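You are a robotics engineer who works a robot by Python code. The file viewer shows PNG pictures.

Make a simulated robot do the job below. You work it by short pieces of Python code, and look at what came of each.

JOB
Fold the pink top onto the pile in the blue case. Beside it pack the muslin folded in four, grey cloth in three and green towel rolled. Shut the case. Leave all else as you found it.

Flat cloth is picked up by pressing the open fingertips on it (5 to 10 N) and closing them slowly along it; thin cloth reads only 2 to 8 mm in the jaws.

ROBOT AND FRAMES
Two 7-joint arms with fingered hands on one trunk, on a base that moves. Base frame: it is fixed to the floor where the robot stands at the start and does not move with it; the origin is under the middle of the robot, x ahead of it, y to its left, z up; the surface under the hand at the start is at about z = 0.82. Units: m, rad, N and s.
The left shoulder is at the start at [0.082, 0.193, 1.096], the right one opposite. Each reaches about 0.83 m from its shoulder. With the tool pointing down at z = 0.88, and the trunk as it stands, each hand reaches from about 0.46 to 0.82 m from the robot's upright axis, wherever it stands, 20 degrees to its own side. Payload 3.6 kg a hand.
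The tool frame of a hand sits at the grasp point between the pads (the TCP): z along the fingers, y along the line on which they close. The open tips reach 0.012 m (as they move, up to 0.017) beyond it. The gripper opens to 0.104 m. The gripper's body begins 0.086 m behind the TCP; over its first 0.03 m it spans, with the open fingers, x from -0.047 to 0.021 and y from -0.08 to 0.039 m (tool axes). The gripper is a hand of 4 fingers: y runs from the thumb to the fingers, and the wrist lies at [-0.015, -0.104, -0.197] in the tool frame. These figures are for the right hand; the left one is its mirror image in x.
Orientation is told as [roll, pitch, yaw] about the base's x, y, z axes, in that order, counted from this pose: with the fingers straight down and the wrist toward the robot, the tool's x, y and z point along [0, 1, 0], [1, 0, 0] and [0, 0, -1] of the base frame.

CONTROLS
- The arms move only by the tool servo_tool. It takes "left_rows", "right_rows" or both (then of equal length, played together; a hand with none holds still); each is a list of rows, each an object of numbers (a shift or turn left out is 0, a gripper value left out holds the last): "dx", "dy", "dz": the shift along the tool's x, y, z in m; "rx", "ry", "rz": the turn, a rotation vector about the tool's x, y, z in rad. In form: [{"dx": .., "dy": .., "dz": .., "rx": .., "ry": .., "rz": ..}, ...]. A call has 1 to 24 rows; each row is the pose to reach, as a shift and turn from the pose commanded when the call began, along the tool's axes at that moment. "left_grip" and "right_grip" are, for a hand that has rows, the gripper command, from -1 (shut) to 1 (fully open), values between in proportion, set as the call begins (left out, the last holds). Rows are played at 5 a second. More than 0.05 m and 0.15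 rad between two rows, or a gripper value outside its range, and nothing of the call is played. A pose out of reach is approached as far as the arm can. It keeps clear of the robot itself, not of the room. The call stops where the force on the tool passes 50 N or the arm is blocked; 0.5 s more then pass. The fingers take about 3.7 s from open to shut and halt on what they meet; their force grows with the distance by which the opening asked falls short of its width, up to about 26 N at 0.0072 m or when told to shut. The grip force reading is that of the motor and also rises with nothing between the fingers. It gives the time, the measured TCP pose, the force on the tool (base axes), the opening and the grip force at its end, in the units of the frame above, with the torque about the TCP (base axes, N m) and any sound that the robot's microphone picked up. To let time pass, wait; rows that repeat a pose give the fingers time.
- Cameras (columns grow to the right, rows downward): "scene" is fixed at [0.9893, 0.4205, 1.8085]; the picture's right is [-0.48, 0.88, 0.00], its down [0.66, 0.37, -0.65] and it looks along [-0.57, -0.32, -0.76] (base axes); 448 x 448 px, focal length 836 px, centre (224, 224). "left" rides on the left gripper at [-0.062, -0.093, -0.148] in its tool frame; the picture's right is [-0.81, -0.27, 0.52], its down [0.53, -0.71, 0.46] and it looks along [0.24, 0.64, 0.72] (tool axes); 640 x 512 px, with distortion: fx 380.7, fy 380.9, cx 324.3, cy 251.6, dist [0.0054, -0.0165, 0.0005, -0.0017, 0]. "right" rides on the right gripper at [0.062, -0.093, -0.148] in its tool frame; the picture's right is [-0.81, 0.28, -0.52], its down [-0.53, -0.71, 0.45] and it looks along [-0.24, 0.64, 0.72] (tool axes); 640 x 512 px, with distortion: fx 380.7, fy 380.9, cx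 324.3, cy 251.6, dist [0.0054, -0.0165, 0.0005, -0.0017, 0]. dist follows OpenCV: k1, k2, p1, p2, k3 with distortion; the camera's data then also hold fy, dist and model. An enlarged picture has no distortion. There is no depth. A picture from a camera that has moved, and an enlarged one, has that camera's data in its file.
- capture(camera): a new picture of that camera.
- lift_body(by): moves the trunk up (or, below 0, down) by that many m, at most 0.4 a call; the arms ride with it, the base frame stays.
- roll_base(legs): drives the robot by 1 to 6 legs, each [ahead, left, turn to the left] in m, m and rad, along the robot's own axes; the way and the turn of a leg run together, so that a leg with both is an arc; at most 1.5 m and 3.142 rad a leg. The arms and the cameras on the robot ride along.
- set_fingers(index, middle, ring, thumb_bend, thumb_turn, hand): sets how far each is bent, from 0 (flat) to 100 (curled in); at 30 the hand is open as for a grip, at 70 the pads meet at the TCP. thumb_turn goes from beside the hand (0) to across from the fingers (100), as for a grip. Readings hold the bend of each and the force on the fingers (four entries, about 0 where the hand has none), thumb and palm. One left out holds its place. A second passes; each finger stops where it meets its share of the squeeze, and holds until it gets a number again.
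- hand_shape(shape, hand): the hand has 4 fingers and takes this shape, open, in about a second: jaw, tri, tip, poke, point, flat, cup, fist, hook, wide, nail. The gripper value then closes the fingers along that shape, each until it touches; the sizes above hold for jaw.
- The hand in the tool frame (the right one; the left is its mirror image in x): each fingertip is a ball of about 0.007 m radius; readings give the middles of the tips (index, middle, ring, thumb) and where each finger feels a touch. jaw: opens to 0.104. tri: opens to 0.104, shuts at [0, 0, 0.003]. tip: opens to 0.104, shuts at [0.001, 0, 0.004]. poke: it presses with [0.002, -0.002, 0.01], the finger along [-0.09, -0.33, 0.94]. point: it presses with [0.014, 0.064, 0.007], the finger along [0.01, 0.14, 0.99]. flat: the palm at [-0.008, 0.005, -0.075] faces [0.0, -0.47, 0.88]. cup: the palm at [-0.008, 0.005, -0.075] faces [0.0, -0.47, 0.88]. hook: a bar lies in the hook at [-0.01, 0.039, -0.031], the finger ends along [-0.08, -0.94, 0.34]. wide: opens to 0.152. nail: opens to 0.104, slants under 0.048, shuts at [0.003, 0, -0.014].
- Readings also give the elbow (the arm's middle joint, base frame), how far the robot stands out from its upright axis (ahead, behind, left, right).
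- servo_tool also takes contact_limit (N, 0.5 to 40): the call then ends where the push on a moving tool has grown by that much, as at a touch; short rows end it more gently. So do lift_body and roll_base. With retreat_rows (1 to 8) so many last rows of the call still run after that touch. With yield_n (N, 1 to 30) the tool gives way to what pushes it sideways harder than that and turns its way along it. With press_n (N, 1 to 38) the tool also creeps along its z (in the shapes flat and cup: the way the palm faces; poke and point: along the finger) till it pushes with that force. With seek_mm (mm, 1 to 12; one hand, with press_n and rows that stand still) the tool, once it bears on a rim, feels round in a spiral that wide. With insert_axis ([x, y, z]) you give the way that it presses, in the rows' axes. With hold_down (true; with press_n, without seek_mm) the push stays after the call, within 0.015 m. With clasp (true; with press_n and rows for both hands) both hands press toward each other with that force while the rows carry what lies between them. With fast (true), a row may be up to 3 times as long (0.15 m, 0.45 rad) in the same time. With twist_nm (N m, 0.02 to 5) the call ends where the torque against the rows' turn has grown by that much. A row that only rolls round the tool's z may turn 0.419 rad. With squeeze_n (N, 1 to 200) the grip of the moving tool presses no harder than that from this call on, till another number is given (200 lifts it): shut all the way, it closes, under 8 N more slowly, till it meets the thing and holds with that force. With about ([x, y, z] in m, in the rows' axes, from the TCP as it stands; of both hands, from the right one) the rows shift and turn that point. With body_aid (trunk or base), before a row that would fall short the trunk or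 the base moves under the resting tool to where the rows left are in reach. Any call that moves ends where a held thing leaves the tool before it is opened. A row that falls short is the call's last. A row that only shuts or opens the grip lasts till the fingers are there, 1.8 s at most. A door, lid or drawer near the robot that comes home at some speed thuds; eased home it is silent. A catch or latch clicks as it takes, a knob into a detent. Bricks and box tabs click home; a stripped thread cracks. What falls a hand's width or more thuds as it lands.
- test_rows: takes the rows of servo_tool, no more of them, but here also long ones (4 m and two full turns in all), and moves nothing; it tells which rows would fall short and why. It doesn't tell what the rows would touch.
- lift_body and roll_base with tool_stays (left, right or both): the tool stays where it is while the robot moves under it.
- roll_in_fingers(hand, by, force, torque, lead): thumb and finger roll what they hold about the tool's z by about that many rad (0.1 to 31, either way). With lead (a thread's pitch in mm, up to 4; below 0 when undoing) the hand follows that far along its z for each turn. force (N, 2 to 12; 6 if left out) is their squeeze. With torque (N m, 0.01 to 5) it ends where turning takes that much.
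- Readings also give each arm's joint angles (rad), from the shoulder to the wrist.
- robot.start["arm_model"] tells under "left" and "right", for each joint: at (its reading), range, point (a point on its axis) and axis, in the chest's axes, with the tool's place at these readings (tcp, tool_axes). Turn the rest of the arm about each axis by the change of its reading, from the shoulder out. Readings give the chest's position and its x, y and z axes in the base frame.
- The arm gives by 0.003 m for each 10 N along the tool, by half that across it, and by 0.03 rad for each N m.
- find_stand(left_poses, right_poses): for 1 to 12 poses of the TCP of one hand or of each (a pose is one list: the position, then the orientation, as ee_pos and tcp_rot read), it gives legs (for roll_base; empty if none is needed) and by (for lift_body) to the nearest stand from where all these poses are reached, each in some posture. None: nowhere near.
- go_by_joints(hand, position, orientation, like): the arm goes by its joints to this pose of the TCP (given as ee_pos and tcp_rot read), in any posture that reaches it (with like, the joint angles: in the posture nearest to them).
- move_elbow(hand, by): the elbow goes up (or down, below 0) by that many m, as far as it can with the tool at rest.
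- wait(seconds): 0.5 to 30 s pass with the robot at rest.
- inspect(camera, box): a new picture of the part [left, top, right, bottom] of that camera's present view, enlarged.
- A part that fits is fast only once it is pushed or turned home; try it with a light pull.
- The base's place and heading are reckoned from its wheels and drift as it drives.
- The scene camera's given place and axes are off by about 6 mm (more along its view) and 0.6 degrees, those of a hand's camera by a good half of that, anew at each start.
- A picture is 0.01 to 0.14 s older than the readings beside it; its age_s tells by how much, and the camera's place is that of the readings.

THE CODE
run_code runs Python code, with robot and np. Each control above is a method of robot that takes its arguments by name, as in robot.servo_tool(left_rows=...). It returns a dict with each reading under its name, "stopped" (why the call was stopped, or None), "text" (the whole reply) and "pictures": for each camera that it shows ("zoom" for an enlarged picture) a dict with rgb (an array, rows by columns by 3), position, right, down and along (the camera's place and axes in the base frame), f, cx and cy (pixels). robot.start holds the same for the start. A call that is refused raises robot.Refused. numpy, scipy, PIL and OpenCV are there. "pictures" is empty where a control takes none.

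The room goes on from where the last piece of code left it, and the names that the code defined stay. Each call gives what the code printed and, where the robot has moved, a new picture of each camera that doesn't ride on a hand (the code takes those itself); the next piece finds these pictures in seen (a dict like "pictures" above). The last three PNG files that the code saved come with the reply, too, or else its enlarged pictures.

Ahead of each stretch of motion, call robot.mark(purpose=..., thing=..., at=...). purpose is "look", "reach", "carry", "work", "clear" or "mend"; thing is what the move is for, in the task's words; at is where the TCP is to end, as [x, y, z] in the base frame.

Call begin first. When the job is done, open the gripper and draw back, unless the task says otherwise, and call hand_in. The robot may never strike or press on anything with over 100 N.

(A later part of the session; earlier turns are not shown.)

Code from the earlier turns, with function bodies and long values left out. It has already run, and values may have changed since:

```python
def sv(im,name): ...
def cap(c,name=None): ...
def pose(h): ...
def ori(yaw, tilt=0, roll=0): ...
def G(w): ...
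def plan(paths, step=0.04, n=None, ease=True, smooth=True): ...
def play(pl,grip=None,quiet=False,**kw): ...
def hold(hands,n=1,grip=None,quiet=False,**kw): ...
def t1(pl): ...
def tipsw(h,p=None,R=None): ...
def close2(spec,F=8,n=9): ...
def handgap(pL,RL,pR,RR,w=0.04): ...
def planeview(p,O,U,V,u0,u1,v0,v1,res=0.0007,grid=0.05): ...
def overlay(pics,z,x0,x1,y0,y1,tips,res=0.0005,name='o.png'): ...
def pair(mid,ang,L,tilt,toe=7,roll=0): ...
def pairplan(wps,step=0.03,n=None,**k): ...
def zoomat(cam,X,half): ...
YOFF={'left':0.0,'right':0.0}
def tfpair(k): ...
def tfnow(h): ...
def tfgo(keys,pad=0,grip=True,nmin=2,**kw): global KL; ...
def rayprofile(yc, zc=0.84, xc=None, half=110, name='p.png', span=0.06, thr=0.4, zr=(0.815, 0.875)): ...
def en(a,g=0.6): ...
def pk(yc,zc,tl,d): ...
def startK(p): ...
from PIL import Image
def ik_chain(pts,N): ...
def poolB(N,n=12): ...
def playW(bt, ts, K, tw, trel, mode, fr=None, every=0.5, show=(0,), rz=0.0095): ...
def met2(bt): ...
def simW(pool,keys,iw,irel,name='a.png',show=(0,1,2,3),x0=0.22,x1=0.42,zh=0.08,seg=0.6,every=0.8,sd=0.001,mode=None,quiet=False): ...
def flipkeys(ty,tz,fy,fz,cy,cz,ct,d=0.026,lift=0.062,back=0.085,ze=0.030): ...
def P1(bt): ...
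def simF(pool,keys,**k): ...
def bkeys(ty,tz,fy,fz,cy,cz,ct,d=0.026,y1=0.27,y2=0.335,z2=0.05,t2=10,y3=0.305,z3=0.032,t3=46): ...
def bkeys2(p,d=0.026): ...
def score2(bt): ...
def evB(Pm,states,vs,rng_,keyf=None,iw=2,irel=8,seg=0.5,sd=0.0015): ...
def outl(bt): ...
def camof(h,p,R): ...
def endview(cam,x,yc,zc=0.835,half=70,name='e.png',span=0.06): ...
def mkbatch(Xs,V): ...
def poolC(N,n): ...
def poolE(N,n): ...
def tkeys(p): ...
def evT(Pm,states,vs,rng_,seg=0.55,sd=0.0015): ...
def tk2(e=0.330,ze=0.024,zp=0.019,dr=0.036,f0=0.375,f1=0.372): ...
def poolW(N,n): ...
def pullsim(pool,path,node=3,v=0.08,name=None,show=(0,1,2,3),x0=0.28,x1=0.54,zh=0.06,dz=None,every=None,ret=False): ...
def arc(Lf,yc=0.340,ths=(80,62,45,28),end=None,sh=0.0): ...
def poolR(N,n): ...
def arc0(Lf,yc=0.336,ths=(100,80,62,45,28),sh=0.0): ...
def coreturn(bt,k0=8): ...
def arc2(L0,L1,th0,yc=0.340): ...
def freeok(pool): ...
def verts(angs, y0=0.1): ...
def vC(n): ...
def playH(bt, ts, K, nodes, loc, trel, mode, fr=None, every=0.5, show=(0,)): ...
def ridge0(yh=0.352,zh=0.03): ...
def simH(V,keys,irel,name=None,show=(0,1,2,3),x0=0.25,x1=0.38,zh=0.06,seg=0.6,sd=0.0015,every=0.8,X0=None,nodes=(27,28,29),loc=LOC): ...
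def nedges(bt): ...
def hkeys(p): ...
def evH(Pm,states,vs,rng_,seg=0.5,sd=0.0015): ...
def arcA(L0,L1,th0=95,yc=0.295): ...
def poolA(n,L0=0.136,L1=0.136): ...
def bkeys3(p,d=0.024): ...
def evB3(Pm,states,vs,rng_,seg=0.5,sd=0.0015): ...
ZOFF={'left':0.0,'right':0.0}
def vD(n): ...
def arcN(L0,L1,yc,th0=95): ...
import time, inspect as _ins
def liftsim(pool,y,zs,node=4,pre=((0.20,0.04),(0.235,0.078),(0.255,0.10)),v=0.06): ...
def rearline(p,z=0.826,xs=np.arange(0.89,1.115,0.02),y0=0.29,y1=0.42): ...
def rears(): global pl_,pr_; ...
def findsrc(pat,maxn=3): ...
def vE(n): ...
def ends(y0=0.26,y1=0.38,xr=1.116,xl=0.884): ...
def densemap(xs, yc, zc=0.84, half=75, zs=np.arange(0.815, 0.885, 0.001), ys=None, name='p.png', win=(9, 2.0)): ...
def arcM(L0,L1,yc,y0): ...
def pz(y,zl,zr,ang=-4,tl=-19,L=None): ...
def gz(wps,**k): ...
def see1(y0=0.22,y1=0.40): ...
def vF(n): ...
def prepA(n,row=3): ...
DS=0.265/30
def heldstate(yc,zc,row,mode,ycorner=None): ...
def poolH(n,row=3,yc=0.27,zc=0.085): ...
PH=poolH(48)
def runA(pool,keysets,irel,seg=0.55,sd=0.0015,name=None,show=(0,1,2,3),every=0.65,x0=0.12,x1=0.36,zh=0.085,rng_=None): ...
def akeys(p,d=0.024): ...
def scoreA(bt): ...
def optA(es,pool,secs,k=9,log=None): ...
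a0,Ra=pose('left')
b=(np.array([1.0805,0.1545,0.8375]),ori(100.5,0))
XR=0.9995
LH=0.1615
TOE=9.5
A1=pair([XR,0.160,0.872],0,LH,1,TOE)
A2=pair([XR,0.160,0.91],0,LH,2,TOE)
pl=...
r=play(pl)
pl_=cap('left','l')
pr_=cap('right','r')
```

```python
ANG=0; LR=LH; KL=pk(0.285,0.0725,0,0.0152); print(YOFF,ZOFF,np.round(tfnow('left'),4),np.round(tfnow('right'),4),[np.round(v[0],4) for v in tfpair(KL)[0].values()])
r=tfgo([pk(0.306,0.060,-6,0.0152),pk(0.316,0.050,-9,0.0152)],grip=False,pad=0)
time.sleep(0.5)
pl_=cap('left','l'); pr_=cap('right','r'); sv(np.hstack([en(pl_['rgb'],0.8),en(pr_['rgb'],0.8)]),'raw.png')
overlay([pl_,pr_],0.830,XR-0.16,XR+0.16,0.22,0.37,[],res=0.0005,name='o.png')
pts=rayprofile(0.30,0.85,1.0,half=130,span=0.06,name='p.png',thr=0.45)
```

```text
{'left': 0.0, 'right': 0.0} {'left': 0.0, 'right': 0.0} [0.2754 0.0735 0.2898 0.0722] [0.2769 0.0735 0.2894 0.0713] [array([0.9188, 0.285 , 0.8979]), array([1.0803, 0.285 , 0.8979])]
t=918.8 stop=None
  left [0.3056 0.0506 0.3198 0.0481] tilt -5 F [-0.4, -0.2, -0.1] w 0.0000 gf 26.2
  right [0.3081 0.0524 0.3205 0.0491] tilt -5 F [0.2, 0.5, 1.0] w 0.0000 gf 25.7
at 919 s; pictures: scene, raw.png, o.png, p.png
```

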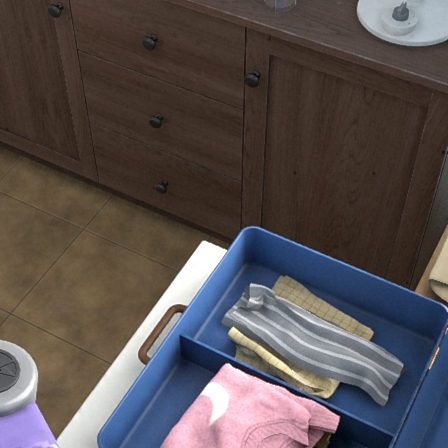

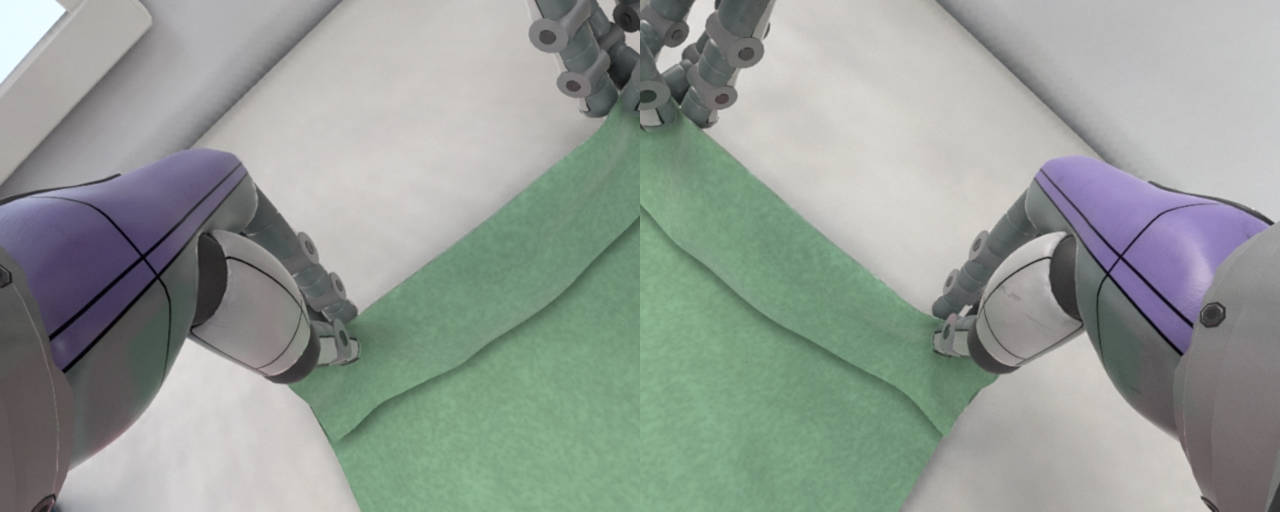

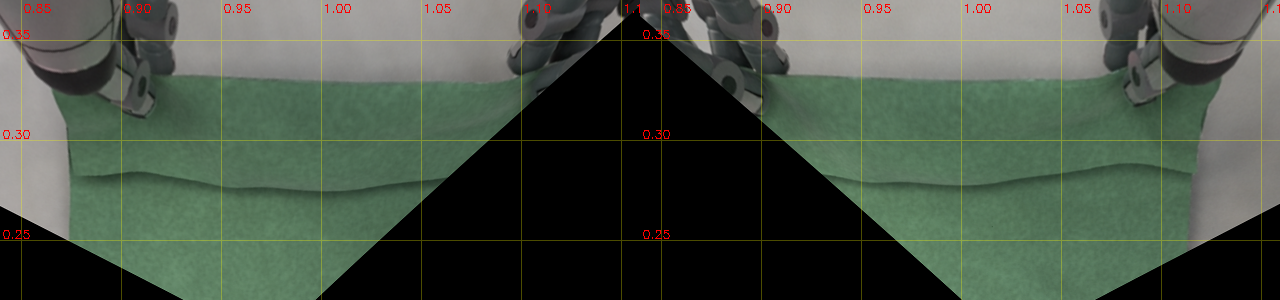

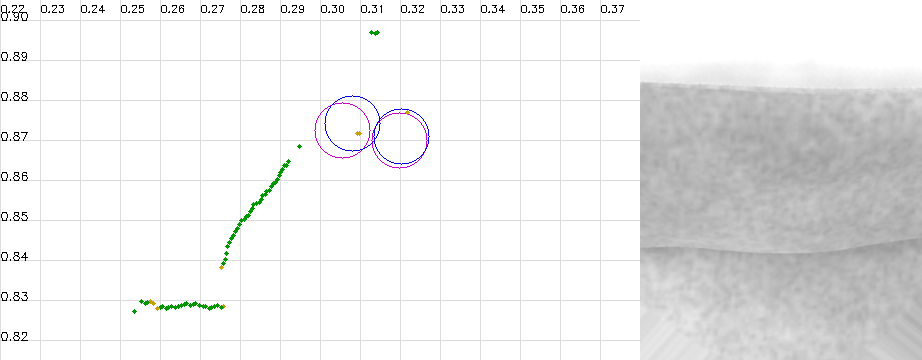

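```python
r=tfgo([pk(0.302,0.052,12,0.0152),pk(0.286,0.0475,30,0.0152)],grip=False,pad=0)
time.sleep(0.5)
pl_=cap('left','l'); pr_=cap('right','r'); sv(np.hstack([en(pl_['rgb'],0.8),en(pr_['rgb'],0.8)]),'raw.png')
overlay([pl_,pr_],0.830,XR-0.16,XR+0.16,0.22,0.37,[],res=0.0005,name='o.png')
pts=rayprofile(0.28,0.845,1.0,half=130,span=0.05,name='p.png',thr=0.45)
```

```text
t=920.6 stop=None
  left [0.2781 0.0433 0.2917 0.0496] tilt 33 F [-0.5, 0.3, 0.1] w 0.0000 gf 25.9
  right [0.2794 0.0436 0.2912 0.0487] tilt 33 F [0.3, 1.0, 0.8] w 0.0000 gf 26.3
at 921 s; pictures: scene, raw.png, o.png, p.png
```

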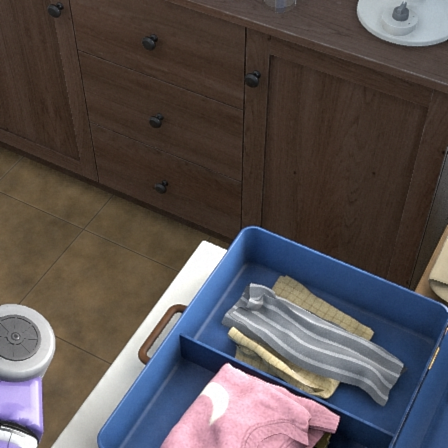

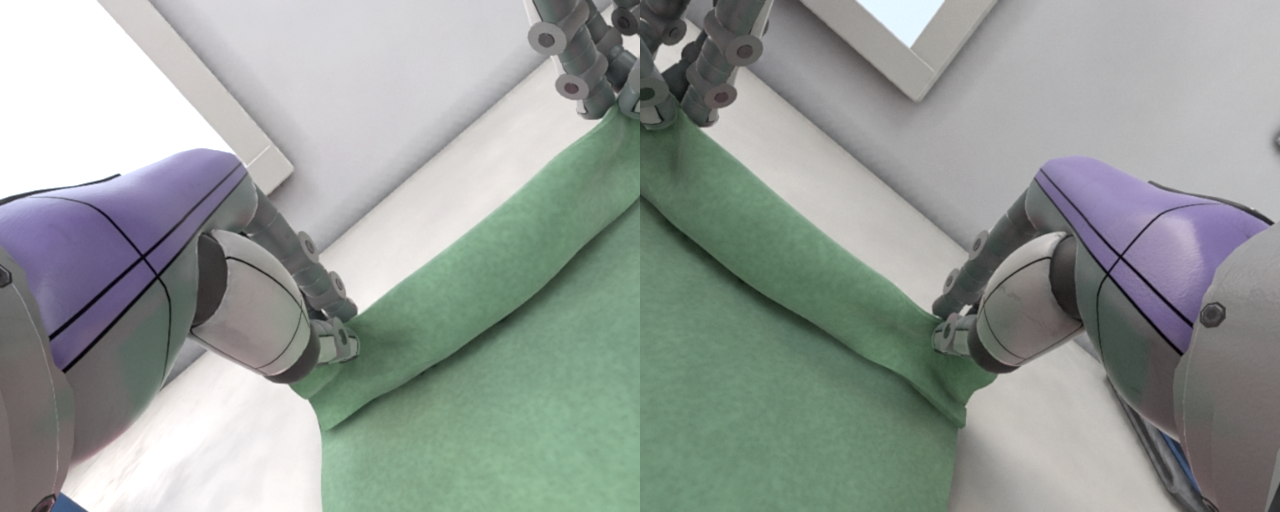

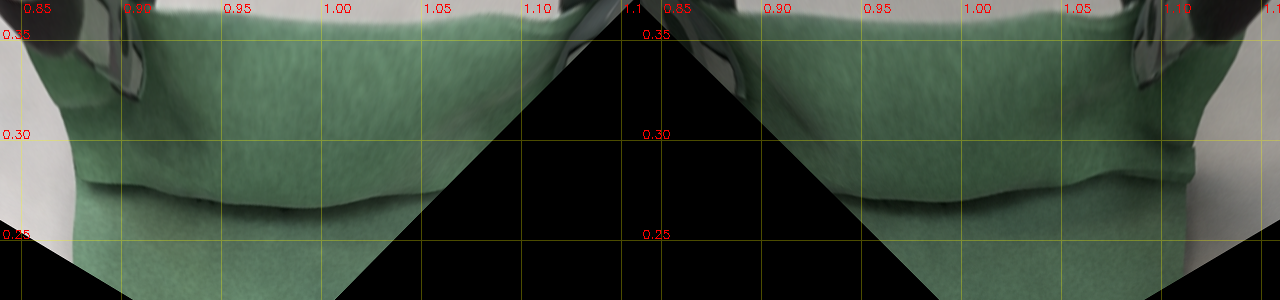

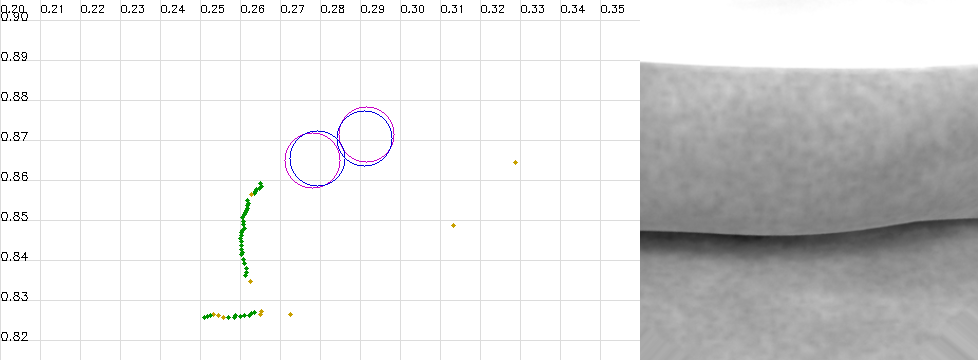

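```python
r=tfgo([pk(0.290,0.041,35,0.0152),pk(0.286,0.036,38,0.0152)],grip=False,pad=0)
time.sleep(0.5)
pl_=cap('left','l'); pr_=cap('right','r'); sv(np.hstack([en(pl_['rgb'],0.8),en(pr_['rgb'],0.8)]),'raw.png')
overlay([pl_,pr_],0.830,XR-0.16,XR+0.16,0.22,0.37,[],res=0.0005,name='o.png')
pts=rayprofile(0.275,0.84,1.0,half=130,span=0.05,name='p.png',thr=0.45)
```

```text
t=921.8 stop=None
  left [0.2783 0.0303 0.2908 0.0386] tilt 41 F [-0.4, 0.1, -0.3] w 0.0000 gf 26.4
  right [0.2785 0.0311 0.2895 0.0378] tilt 41 F [0.2, 0.9, 0.6] w 0.0000 gf 25.9
at 922 s; pictures: scene, raw.png, o.png, p.png
```

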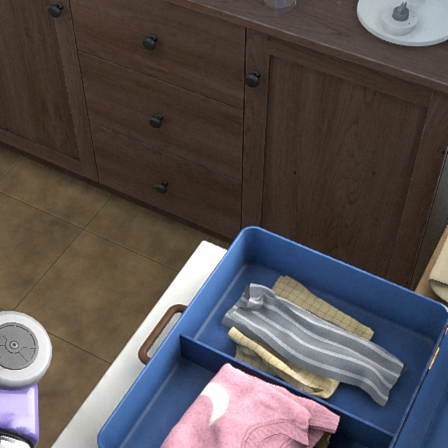

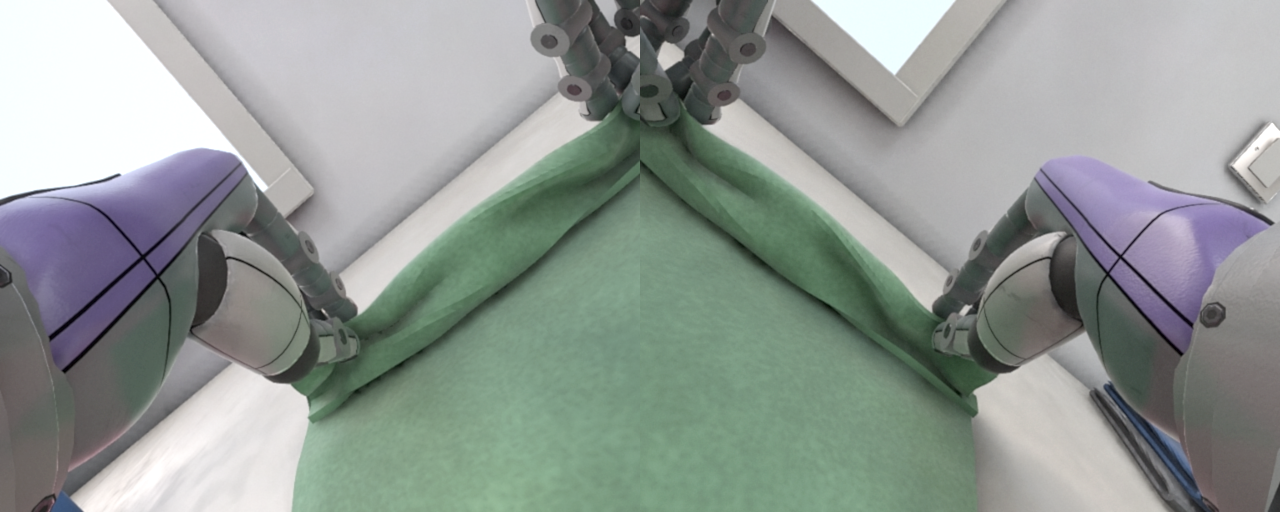

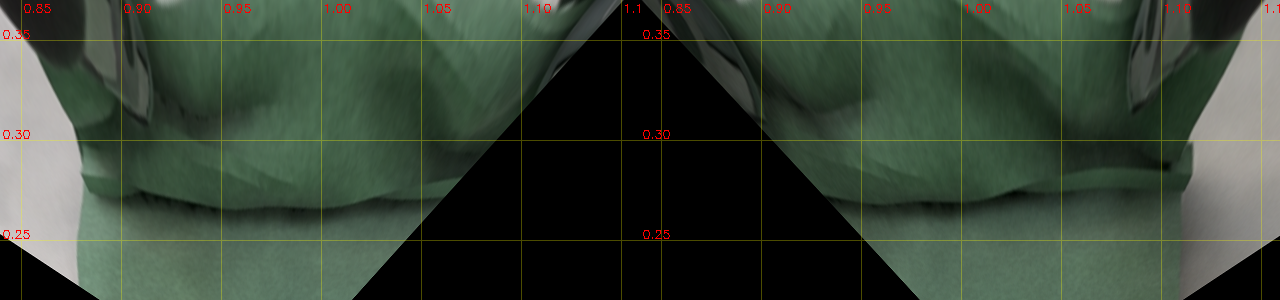

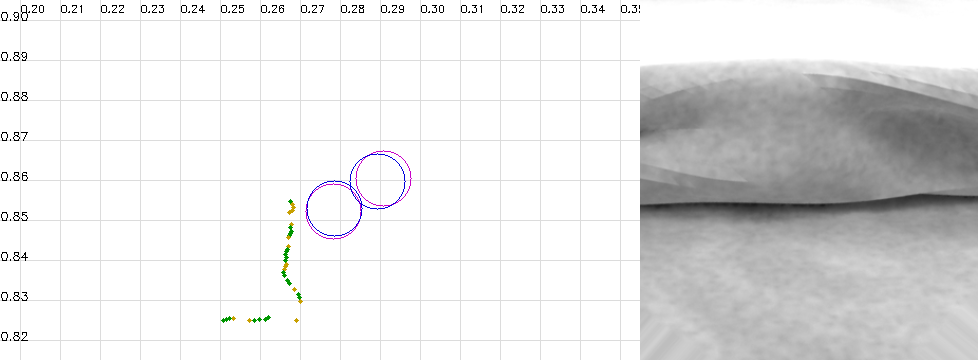

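```python
d=0.024; sh=0.007
pre=[pk(0.306+sh,0.060,-6,d),pk(0.314+sh,0.050,-5,d),pk(0.302+sh,0.052,12,d),pk(0.285+sh,0.0465,33,d),pk(0.290+sh,0.041,38,d),pk(0.2845+sh,0.0345,41,d)]
def cont(ks,rel=(-0.034,0.0135,0.008,0.020)):
    K=[pk(y+sh,z,t,d) for y,z,t in ks]; y,z,t=ks[-1]; y+=sh; K5=(y+rel[0],rel[1],y+rel[2],z+rel[3]); D=(K5[2]-K5[0])+1j*(K5[3]-K5[1])
    return pre+K+[K5,pk((K5[0]+K5[2])/2-0.012,0.085,np.degrees(np.angle(D)),abs(D))]
opts=[[(0.275,0.038,43),(0.268,0.034,45),(0.268,0.032,45)],
      [(0.272,0.040,43),(0.260,0.037,45),(0.256,0.030,45)],
      [(0.270,0.042,43),(0.255,0.038,45),(0.247,0.028,45)],
      [(0.270,0.042,43),(0.250,0.038,45),(0.238,0.025,45)],
      [(0.270,0.042,43),(0.252,0.036,45),(0.256,0.022,42)],
      [(0.270,0.042,43),(0.245,0.030,45),(0.256,0.022,42)]]
bt=runA(PH[:30],[cont(o) for o in opts],9,seg=0.45); sc,tn,p1=scoreA(bt)
for j in range(len(opts)): s_=slice(30*j,30*j+30); print(j,'ok %.2f'%(tn[s_]>0.85).mean(),[np.percentile(p1[s_][m::3],[10,50,90]).astype(int).tolist() for m in range(3)])
fr=[]
bt=runA(PH[:6],[cont(opts[2])],9,seg=0.45,name='a.png',show=(0,1,2,5),every=0.55,x0=0.18,x1=0.36,zh=0.065); im=np.array(Image.open('a.png')); sv(im[im.shape[0]*4//14:im.shape[0]*12//14],'a.png')
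```

```text
0 ok 0.97 [[111, 114, 117], [119, 122, 127], [113, 114, 116]]
1 ok 0.97 [[123, 123, 125], [125, 127, 127], [111, 115, 125]]
2 ok 0.93 [[127, 129, 130], [131, 132, 133], [119, 123, 126]]
3 ok 0.93 [[136, 137, 139], [136, 138, 140], [126, 127, 135]]
4 ok 0.93 [[128, 131, 132], [130, 132, 133], [122, 125, 128]]
5 ok 0.93 [[128, 129, 130], [130, 131, 131], [119, 124, 127]]
at 922 s; pictures: a.png
```

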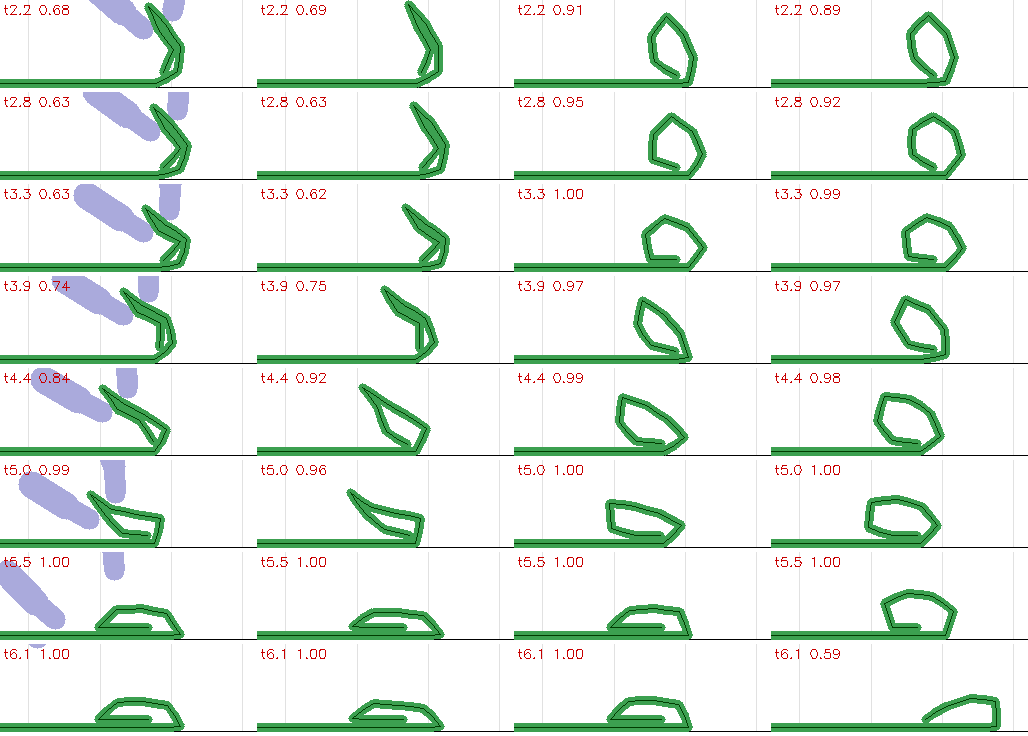

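```python
r=tfgo([pk(0.273,0.0415,40,0.0152),pk(0.260,0.039,42,0.0152),pk(0.253,0.0335,42,0.0152)],grip=False,pad=0)
time.sleep(0.5)
pl_=cap('left','l'); pr_=cap('right','r'); sv(np.hstack([en(pl_['rgb'],0.7),en(pr_['rgb'],0.7)]),'raw.png')
pts=rayprofile(0.255,0.84,1.0,half=130,span=0.05,name='p.png',thr=0.45)
za=zoomat('left',[0.885,0.26,0.84],70); zb=zoomat('right',[1.11,0.26,0.84],70); sv(np.hstack([en(za['rgb'],0.6),en(zb['rgb'],0.6)]),'z.png')
```

```text
t=923.4 stop=None
  left [0.2456 0.0271 0.2575 0.0361] tilt 45 F [-0.6, 0.1, 0.0] w 0.0000 gf 25.9
  right [0.2476 0.0286 0.2584 0.0363] tilt 45 F [0.5, 1.1, 0.8] w 0.0000 gf 26.3
at 923 s; pictures: scene, raw.png, p.png, z.png
```

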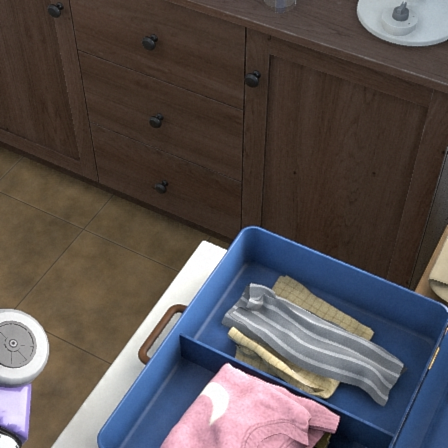

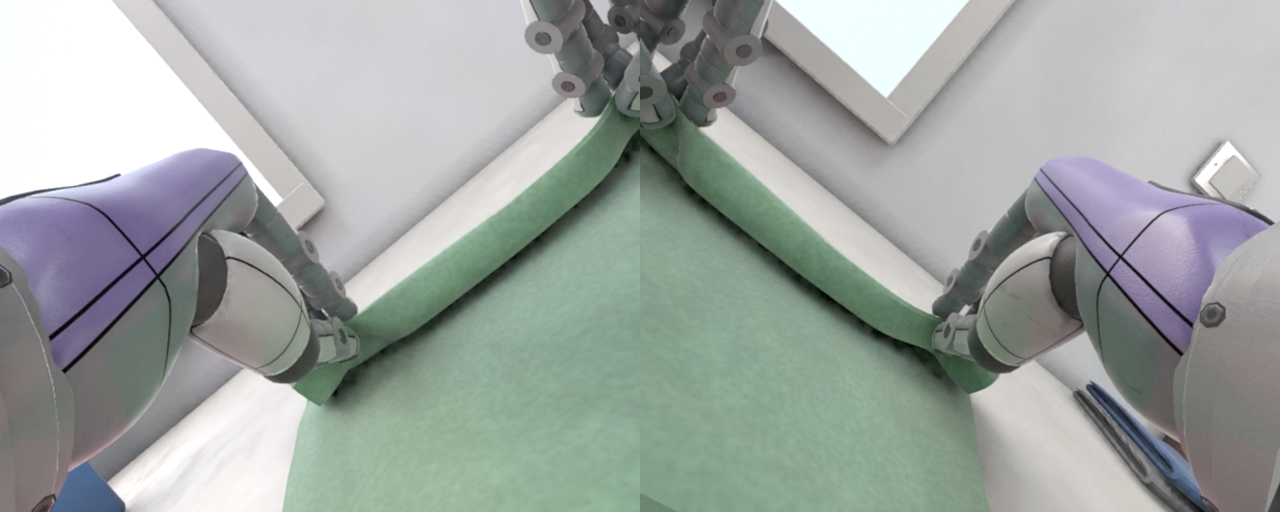

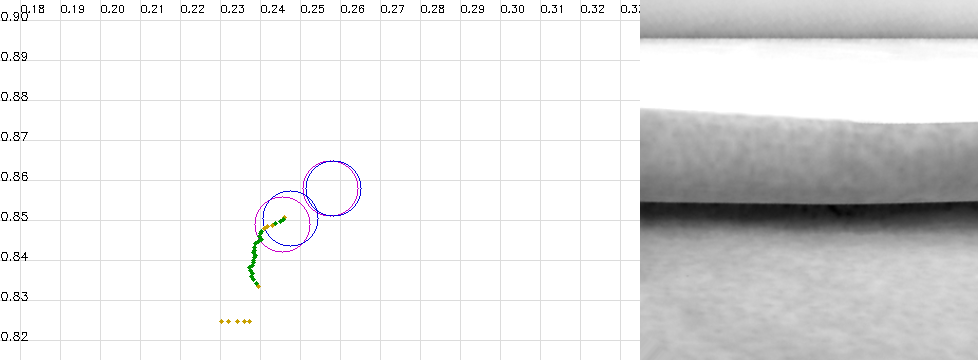

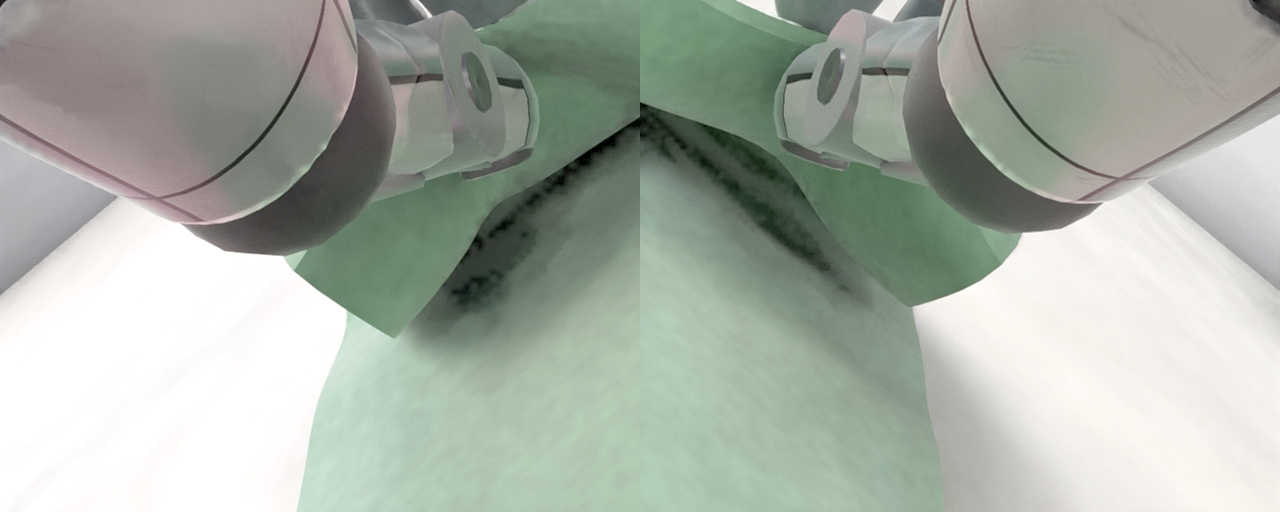

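```python
r=tfgo([pk(0.247,0.0265,40,0.0152)],grip=False,pad=0)
robot.mark(purpose='clear',thing='green towel',at=[0.919,0.22,0.86])
r=tfgo([(0.209,0.0160,0.252,0.0325)],pad=1,nmin=5)
time.sleep(0.5)
pl_=cap('left','l'); pr_=cap('right','r'); sv(np.hstack([en(pl_['rgb'],0.7),en(pr_['rgb'],0.7)]),'raw.png')
pts=rayprofile(0.255,0.84,1.0,half=130,span=0.05,name='p.png',thr=0.45)
overlay([pl_,pr_],0.838,XR-0.16,XR+0.16,0.18,0.34,[],res=0.0005,name='o.png')
```

```text
t=924.1 stop=None
  left [0.2393 0.0206 0.2514 0.0294] tilt 43 F [-0.6, 0.1, 0.0] w 0.0000 gf 26.2
  right [0.24   0.0216 0.2506 0.0283] tilt 43 F [0.4, 1.3, 0.7] w 0.0000 gf 25.8
t=925.7 stop=None
  left [0.2085 0.016  0.2516 0.0323] tilt 22 F [-0.3, 0.0, 0.1] w 0.0321 gf 0.1
  right [0.2092 0.0162 0.2512 0.0333] tilt 22 F [0.2, 0.9, 0.6] w 0.0326 gf 0.1
at 926 s; pictures: scene, raw.png, p.png, o.png
```

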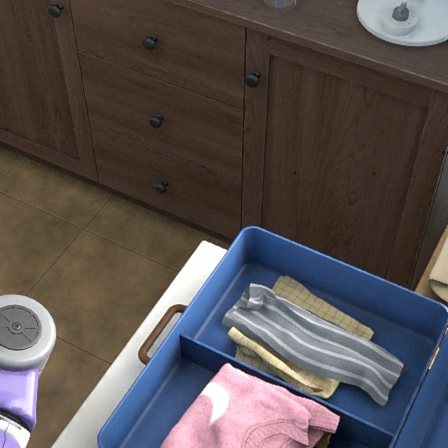

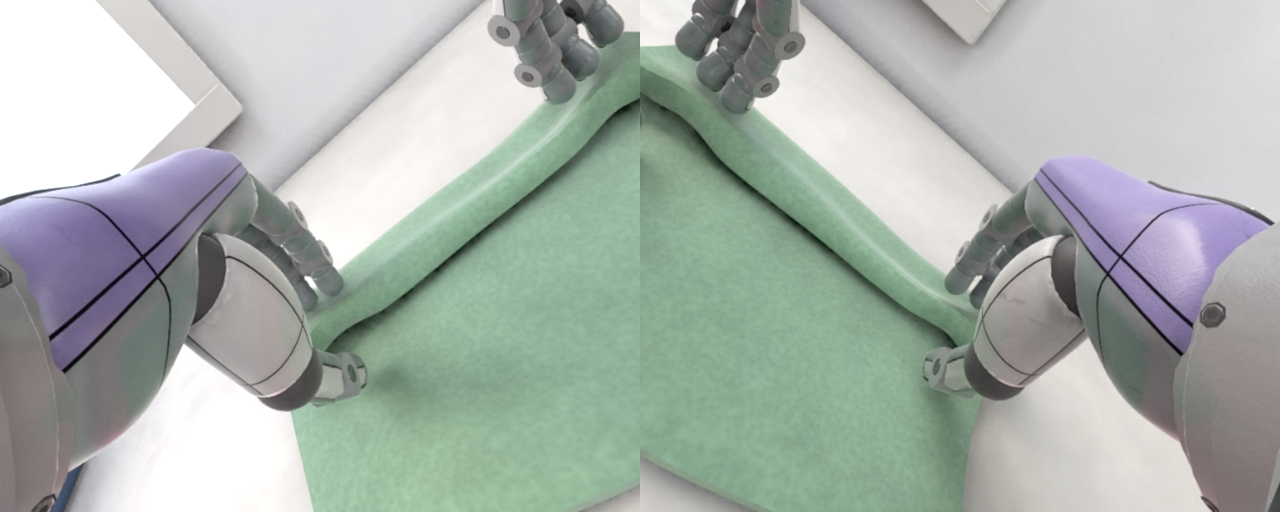

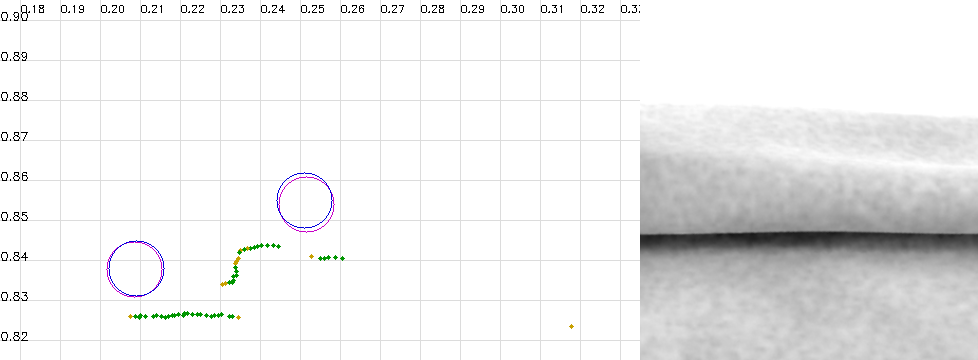

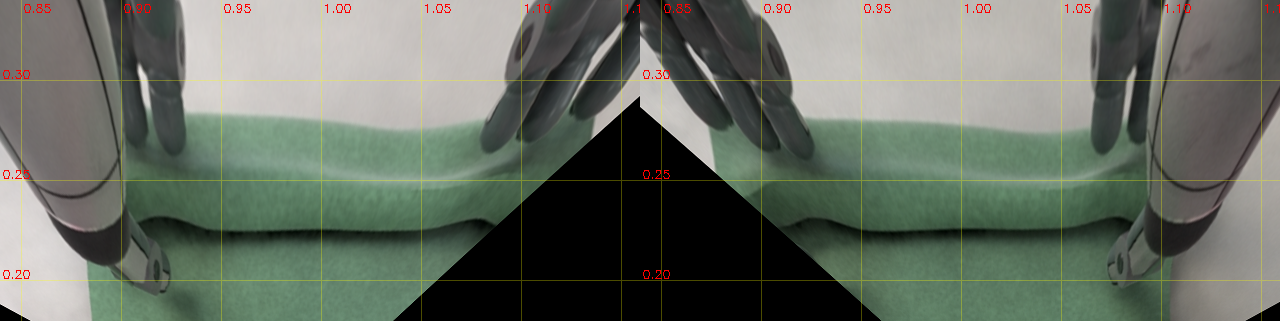

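```python
robot.mark(purpose='reach',thing='green towel',at=[0.919,0.15,0.836])
r=tfgo([(0.207,0.020,0.250,0.036),(0.203,0.028,0.247,0.042)],grip=False,nmin=2)
pl_=cap('left','l'); pr_=cap('right','r'); overlay([pl_,pr_],0.838,XR-0.16,XR+0.16,0.18,0.34,[],res=0.0005,name='o1.png')
r=tfgo([(0.170,0.040,0.216,0.046),(0.135,0.040,0.182,0.040)],grip=False,nmin=2)
time.sleep(0.7)
pl_=cap('left','l'); pr_=cap('right','r'); sv(np.hstack([en(pl_['rgb'],0.7),en(pr_['rgb'],0.7)]),'raw.png'); sv(np.array(Image.open('o1.png')),'o2.png')
overlay([pl_,pr_],0.827,XR-0.16,XR+0.16,0.09,0.33,[tipsw('left'),tipsw('right')],res=0.0005,name='o.png')
```

```text
t=927.1 stop=None
  left [0.202  0.028  0.2459 0.0418] tilt 19 F [-0.4, 0.1, 0.2] w 0.0321 gf 0.1
  right [0.2019 0.028  0.2448 0.0426] tilt 19 F [0.4, 1.1, 0.5] w 0.0326 gf 0.1
t=929.1 stop=None
  left [0.1344 0.041  0.1804 0.0411] tilt 1 F [-0.4, 0.4, 0.1] w 0.0321 gf 0.1
  right [0.1348 0.0402 0.1801 0.0413] tilt 1 F [0.4, 1.1, 0.5] w 0.0326 gf 0.0
at 929 s; pictures: scene, raw.png, o2.png, o.png
```

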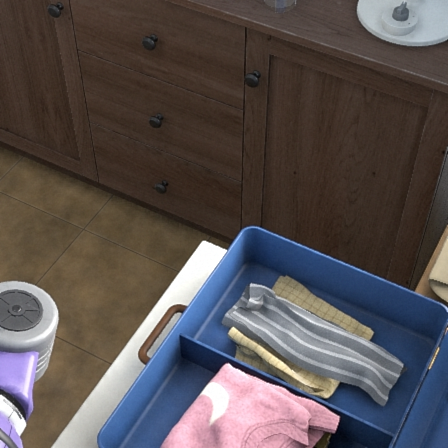

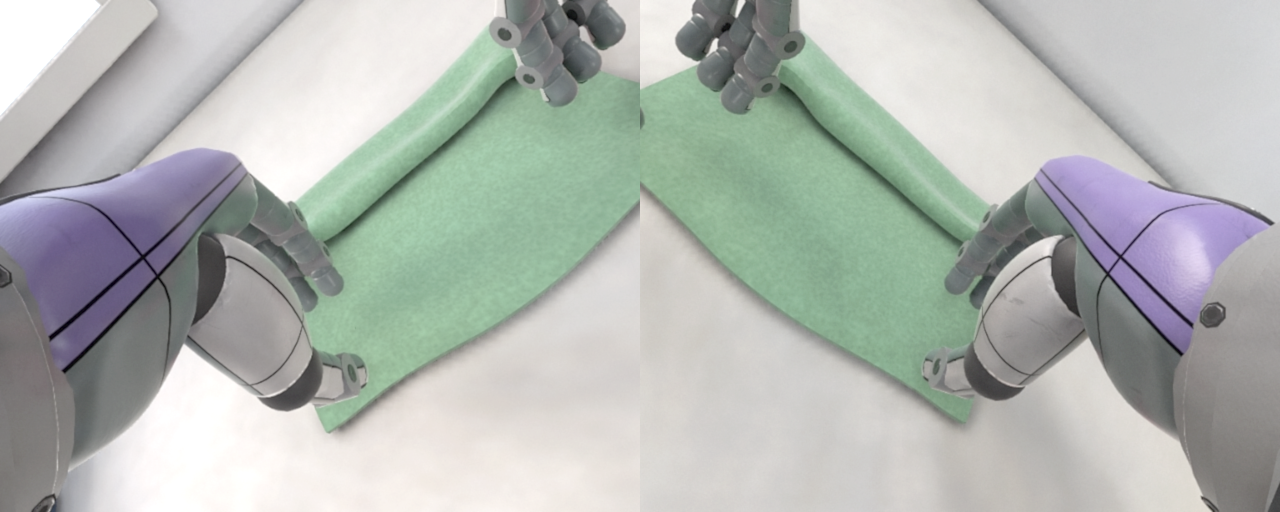

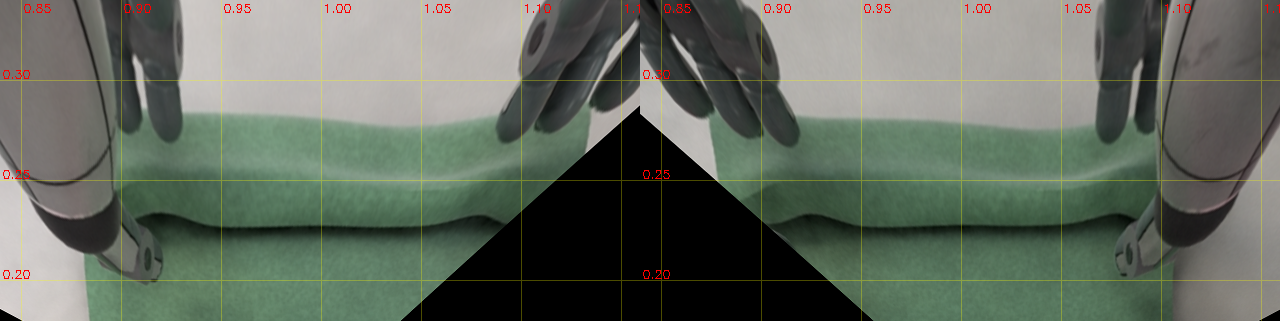

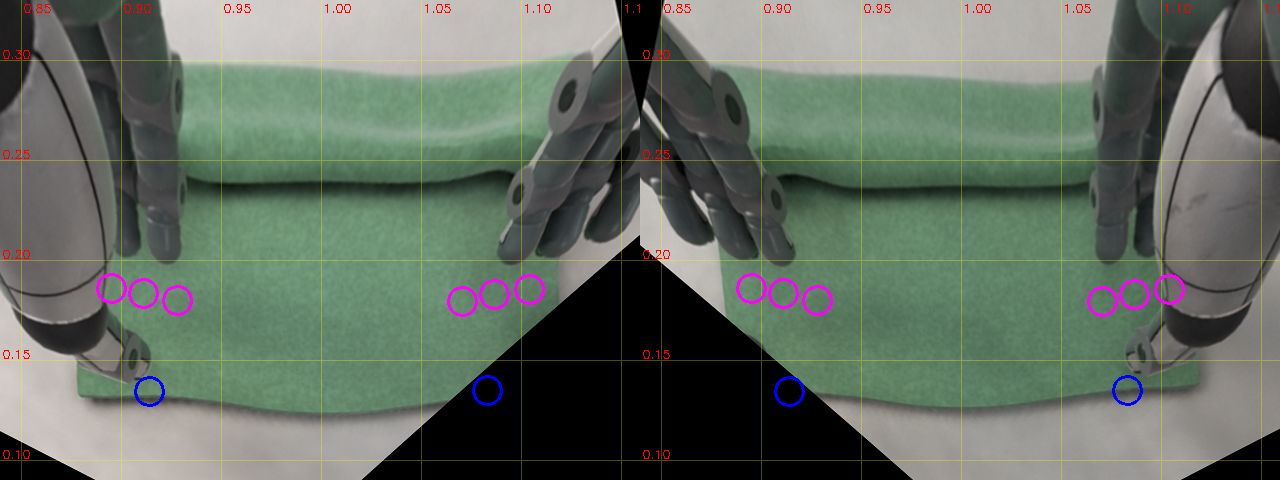

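```python
bt=runA(PH,[cont([(0.272,0.040,43),(0.260,0.037,45),(0.256,0.028,45)])],9,seg=0.45); sc,tn,p1=scoreA(bt)
PC=[]
for b in range(bt.n):
    if tn[b]>0.9 and p1[b]<130:
        X_=bt.X(b); X_[:,0]+=0.131-X_[0,0]; PC.append(((X_,None,None),PH[b][1]))
fronts=[p[0][0][18:,0].min()-0.00275 for p in PC]; print(len(PC),np.percentile(fronts,[10,50,90]).round(3),np.percentile([p[0][0][:,0].max()+0.00275 for p in PC],[10,50,90]).round(3),np.percentile([p[0][0][:,1].max()+0.00275 for p in PC],[10,50,90]).round(3))
def arcT(Rr,yend,zend,node):
    y0=0.131+node*DS; c=0.228+0.003j
    pts=[(y0+0.008,0.025)]+[((c+Rr*np.exp(1j*np.radians(a))).real,(c+Rr*np.exp(1j*np.radians(a))).imag) for a in (125,100,75)]
    return pts+[((pts[-1][0]+yend)/2+0.002,(pts[-1][1]+zend)/2+0.004),(yend,zend)]
for node,Rr,ye,ze in [(4,0.060,0.268,0.040),(4,0.067,0.275,0.040),(4,0.074,0.283,0.040),(4,0.067,0.29,0.035),(2,0.080,0.29,0.035),(2,0.087,0.30,0.030)]:
    bt=pullsim(PC[:21],arcT(Rr,ye,ze,node),node=node,v=0.08); Mx=met2(bt); print(node,Rr,ye,'turn',np.round(Mx[:,0],1),'P',np.percentile(P1(bt),[10,50,90]).astype(int),'W %.3f'%np.median(np.ptp(bt.Z.real,axis=1)))
bt=pullsim(PC[:6],arcT(0.067,0.280,0.040,4),node=4,v=0.08,name='a.png',x0=0.14,x1=0.36,zh=0.08,show=(0,1,2,3,4))
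```

```text
47 [0.23  0.234 0.244] [0.293 0.293 0.296] [0.023 0.026 0.029]
4 0.06 0.268 turn [1.  1.  0.9 1.  0.9 1.  1.  0.9 1.  1.  1.  1.  1.  0.9 1.  1.  0.9 1.  1.6 1.  1. ] P [114 124 128] W 0.066
4 0.067 0.275 turn [1.  1.  0.9 1.  1.  1.  1.  0.9 1.  1.  0.5 1.  1.  0.9 1.  1.  0.9 1.  1.6 1.6 1.7] P [114 122 127] W 0.064
4 0.074 0.283 turn [1.5 1.  1.  1.5 1.  1.5 1.5 1.  1.5 0.9 1.6 1.5 0.9 0.9 1.  1.  1.  1.5 1.6 1.6 1.7] P [114 122 128] W 0.071
4 0.067 0.29 turn [1.  1.  1.  1.  1.  1.  1.  1.  1.  1.  1.6 1.  1.  1.  1.  1.  1.  1.  1.6 1.  1.7] P [114 118 126] W 0.060
2 0.08 0.29 turn [1.6 1.6 1.5 1.6 1.6 1.6 1.6 1.5 1.6 1.6 1.6 1.6 1.6 1.5 1.6 1.6 1.5 1.6 1.6 1.6 1.6] P [114 124 128] W 0.073
2 0.087 0.3 turn [1.6 1.7 1.6 1.6 1.6 1.7 1.6 1.5 1.7 1.6 1.6 1.6 1.7 1.5 1.6 1.7 1.7 1.6 1.7 1.6 1.7] P [114 121 126] W 0.076
at 929 s; pictures: a.png
```

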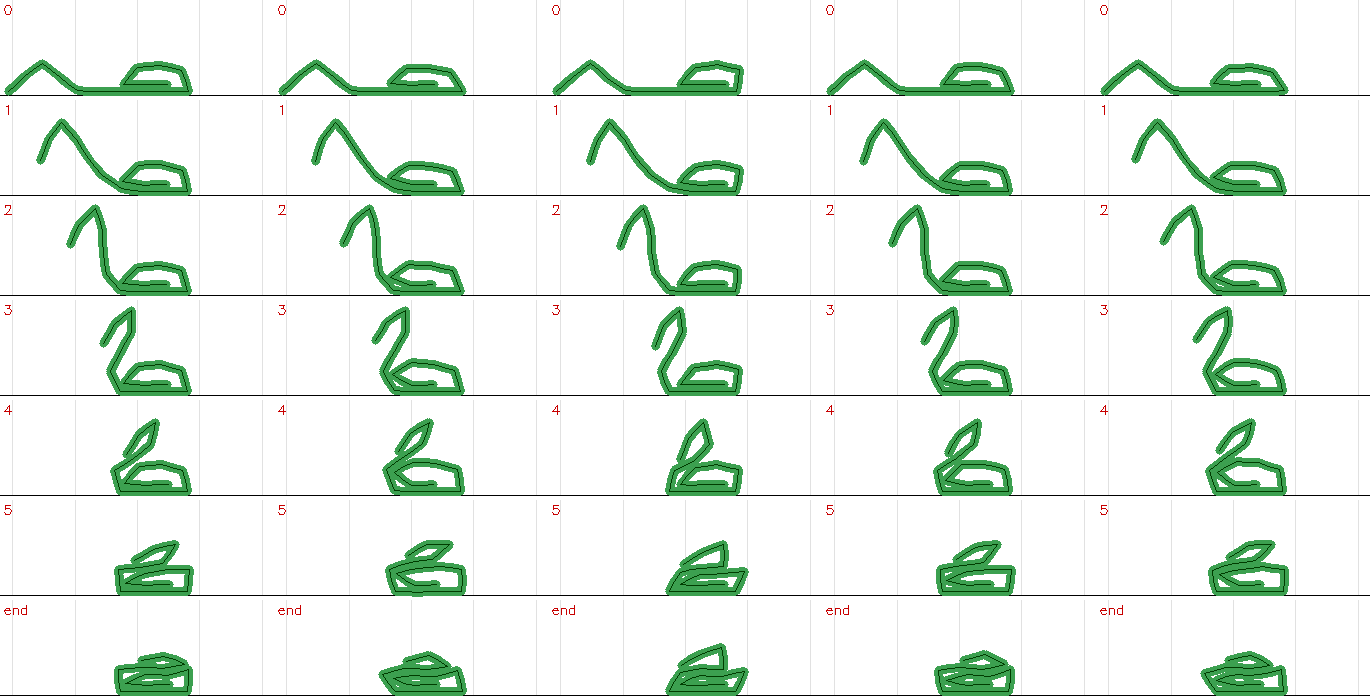

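```python
a=(np.array([0.918,0.1555,0.8375]),ori(81,0)); b=(np.array([1.081,0.160,0.850]),ori(100.5,0)); p0L=pose('left')[0]; p0R=pose('right')[0]
pl={'left':[(a[0]+[0,0.001,0.020],a[1]),(a[0]+[0,0,0.013],a[1]),(a[0]+[0,0,0.007],a[1]),(a[0]+[0,0,0.003],a[1]),a,(a[0]-[0,0,0.002],a[1])],'right':[(p0R+(b[0]-p0R)*f,b[1]) for f in (0.25,0.5,0.75,0.9,1,1)]}
assert t1(pl)==['every row is in reach']
r=play(pl,grip={'left':G(0.0225),'right':G(0.0225)}); print(np.round(tipsw('left'),4))
pl_=cap('left','l'); overlay([pl_],0.827,XR-0.15,XR+0.02,0.10,0.24,[tipsw('left')],res=0.0003,name='o1.png')
r=hold(['left'],n=4,press_n=8,quiet=True)
r=close2({'left':0.0},F=8,n=8); print(np.round(tipsw('left'),4))
pl_=cap('left','l'); pr_=cap('right','r'); sv(np.hstack([en(pl_['rgb'],0.8),en(pr_['rgb'],0.8)]),'raw.png'); sv(np.array(Image.open('o1.png')),'o2.png')
overlay([pl_,pr_],0.827,XR-0.16,XR+0.16,0.10,0.32,[tipsw('left'),tipsw('right')],res=0.0005,name='o.png')
```

```text
t=930.8 stop=None
 left pos=[0.9185 0.1558 0.8357] rot=[ 0.   0.2 81.1] F=[-0.4, 0.1, 1.5] w=0.0213 gf=0.1 ff=[0.0, 0.0, 0.0, 0.0, 0.0, 0.0]
 right pos=[1.0808 0.1599 0.8501] rot=[  0.2   0.3 100.4] F=[0.3, 1.0, 0.7] w=0.0220 gf=0.1 ff=[0.0, 0.1, 0.1, 0.0, 0.1, 0.0]
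[[0.9269 0.1727 0.8314]
 [0.9103 0.1759 0.8316]
 [0.8952 0.1787 0.8362]
 [0.9154 0.1371 0.8331]]
t=934.4 stop=None
 left pos=[0.9181 0.1566 0.8327] rot=[-0.1 -0.1 81.1] F=[-0.9, 1.3, 7.3] w=0.0018 gf=25.9 ff=[0.0, 0.1, 0.0, 0.0, 0.0, 0.0]
[[0.9267 0.1614 0.8296]
 [0.9069 0.1615 0.8318]
 [0.8921 0.1631 0.8329]
 [0.9185 0.1611 0.8356]]
at 934 s; pictures: scene, raw.png, o2.png, o.png
```

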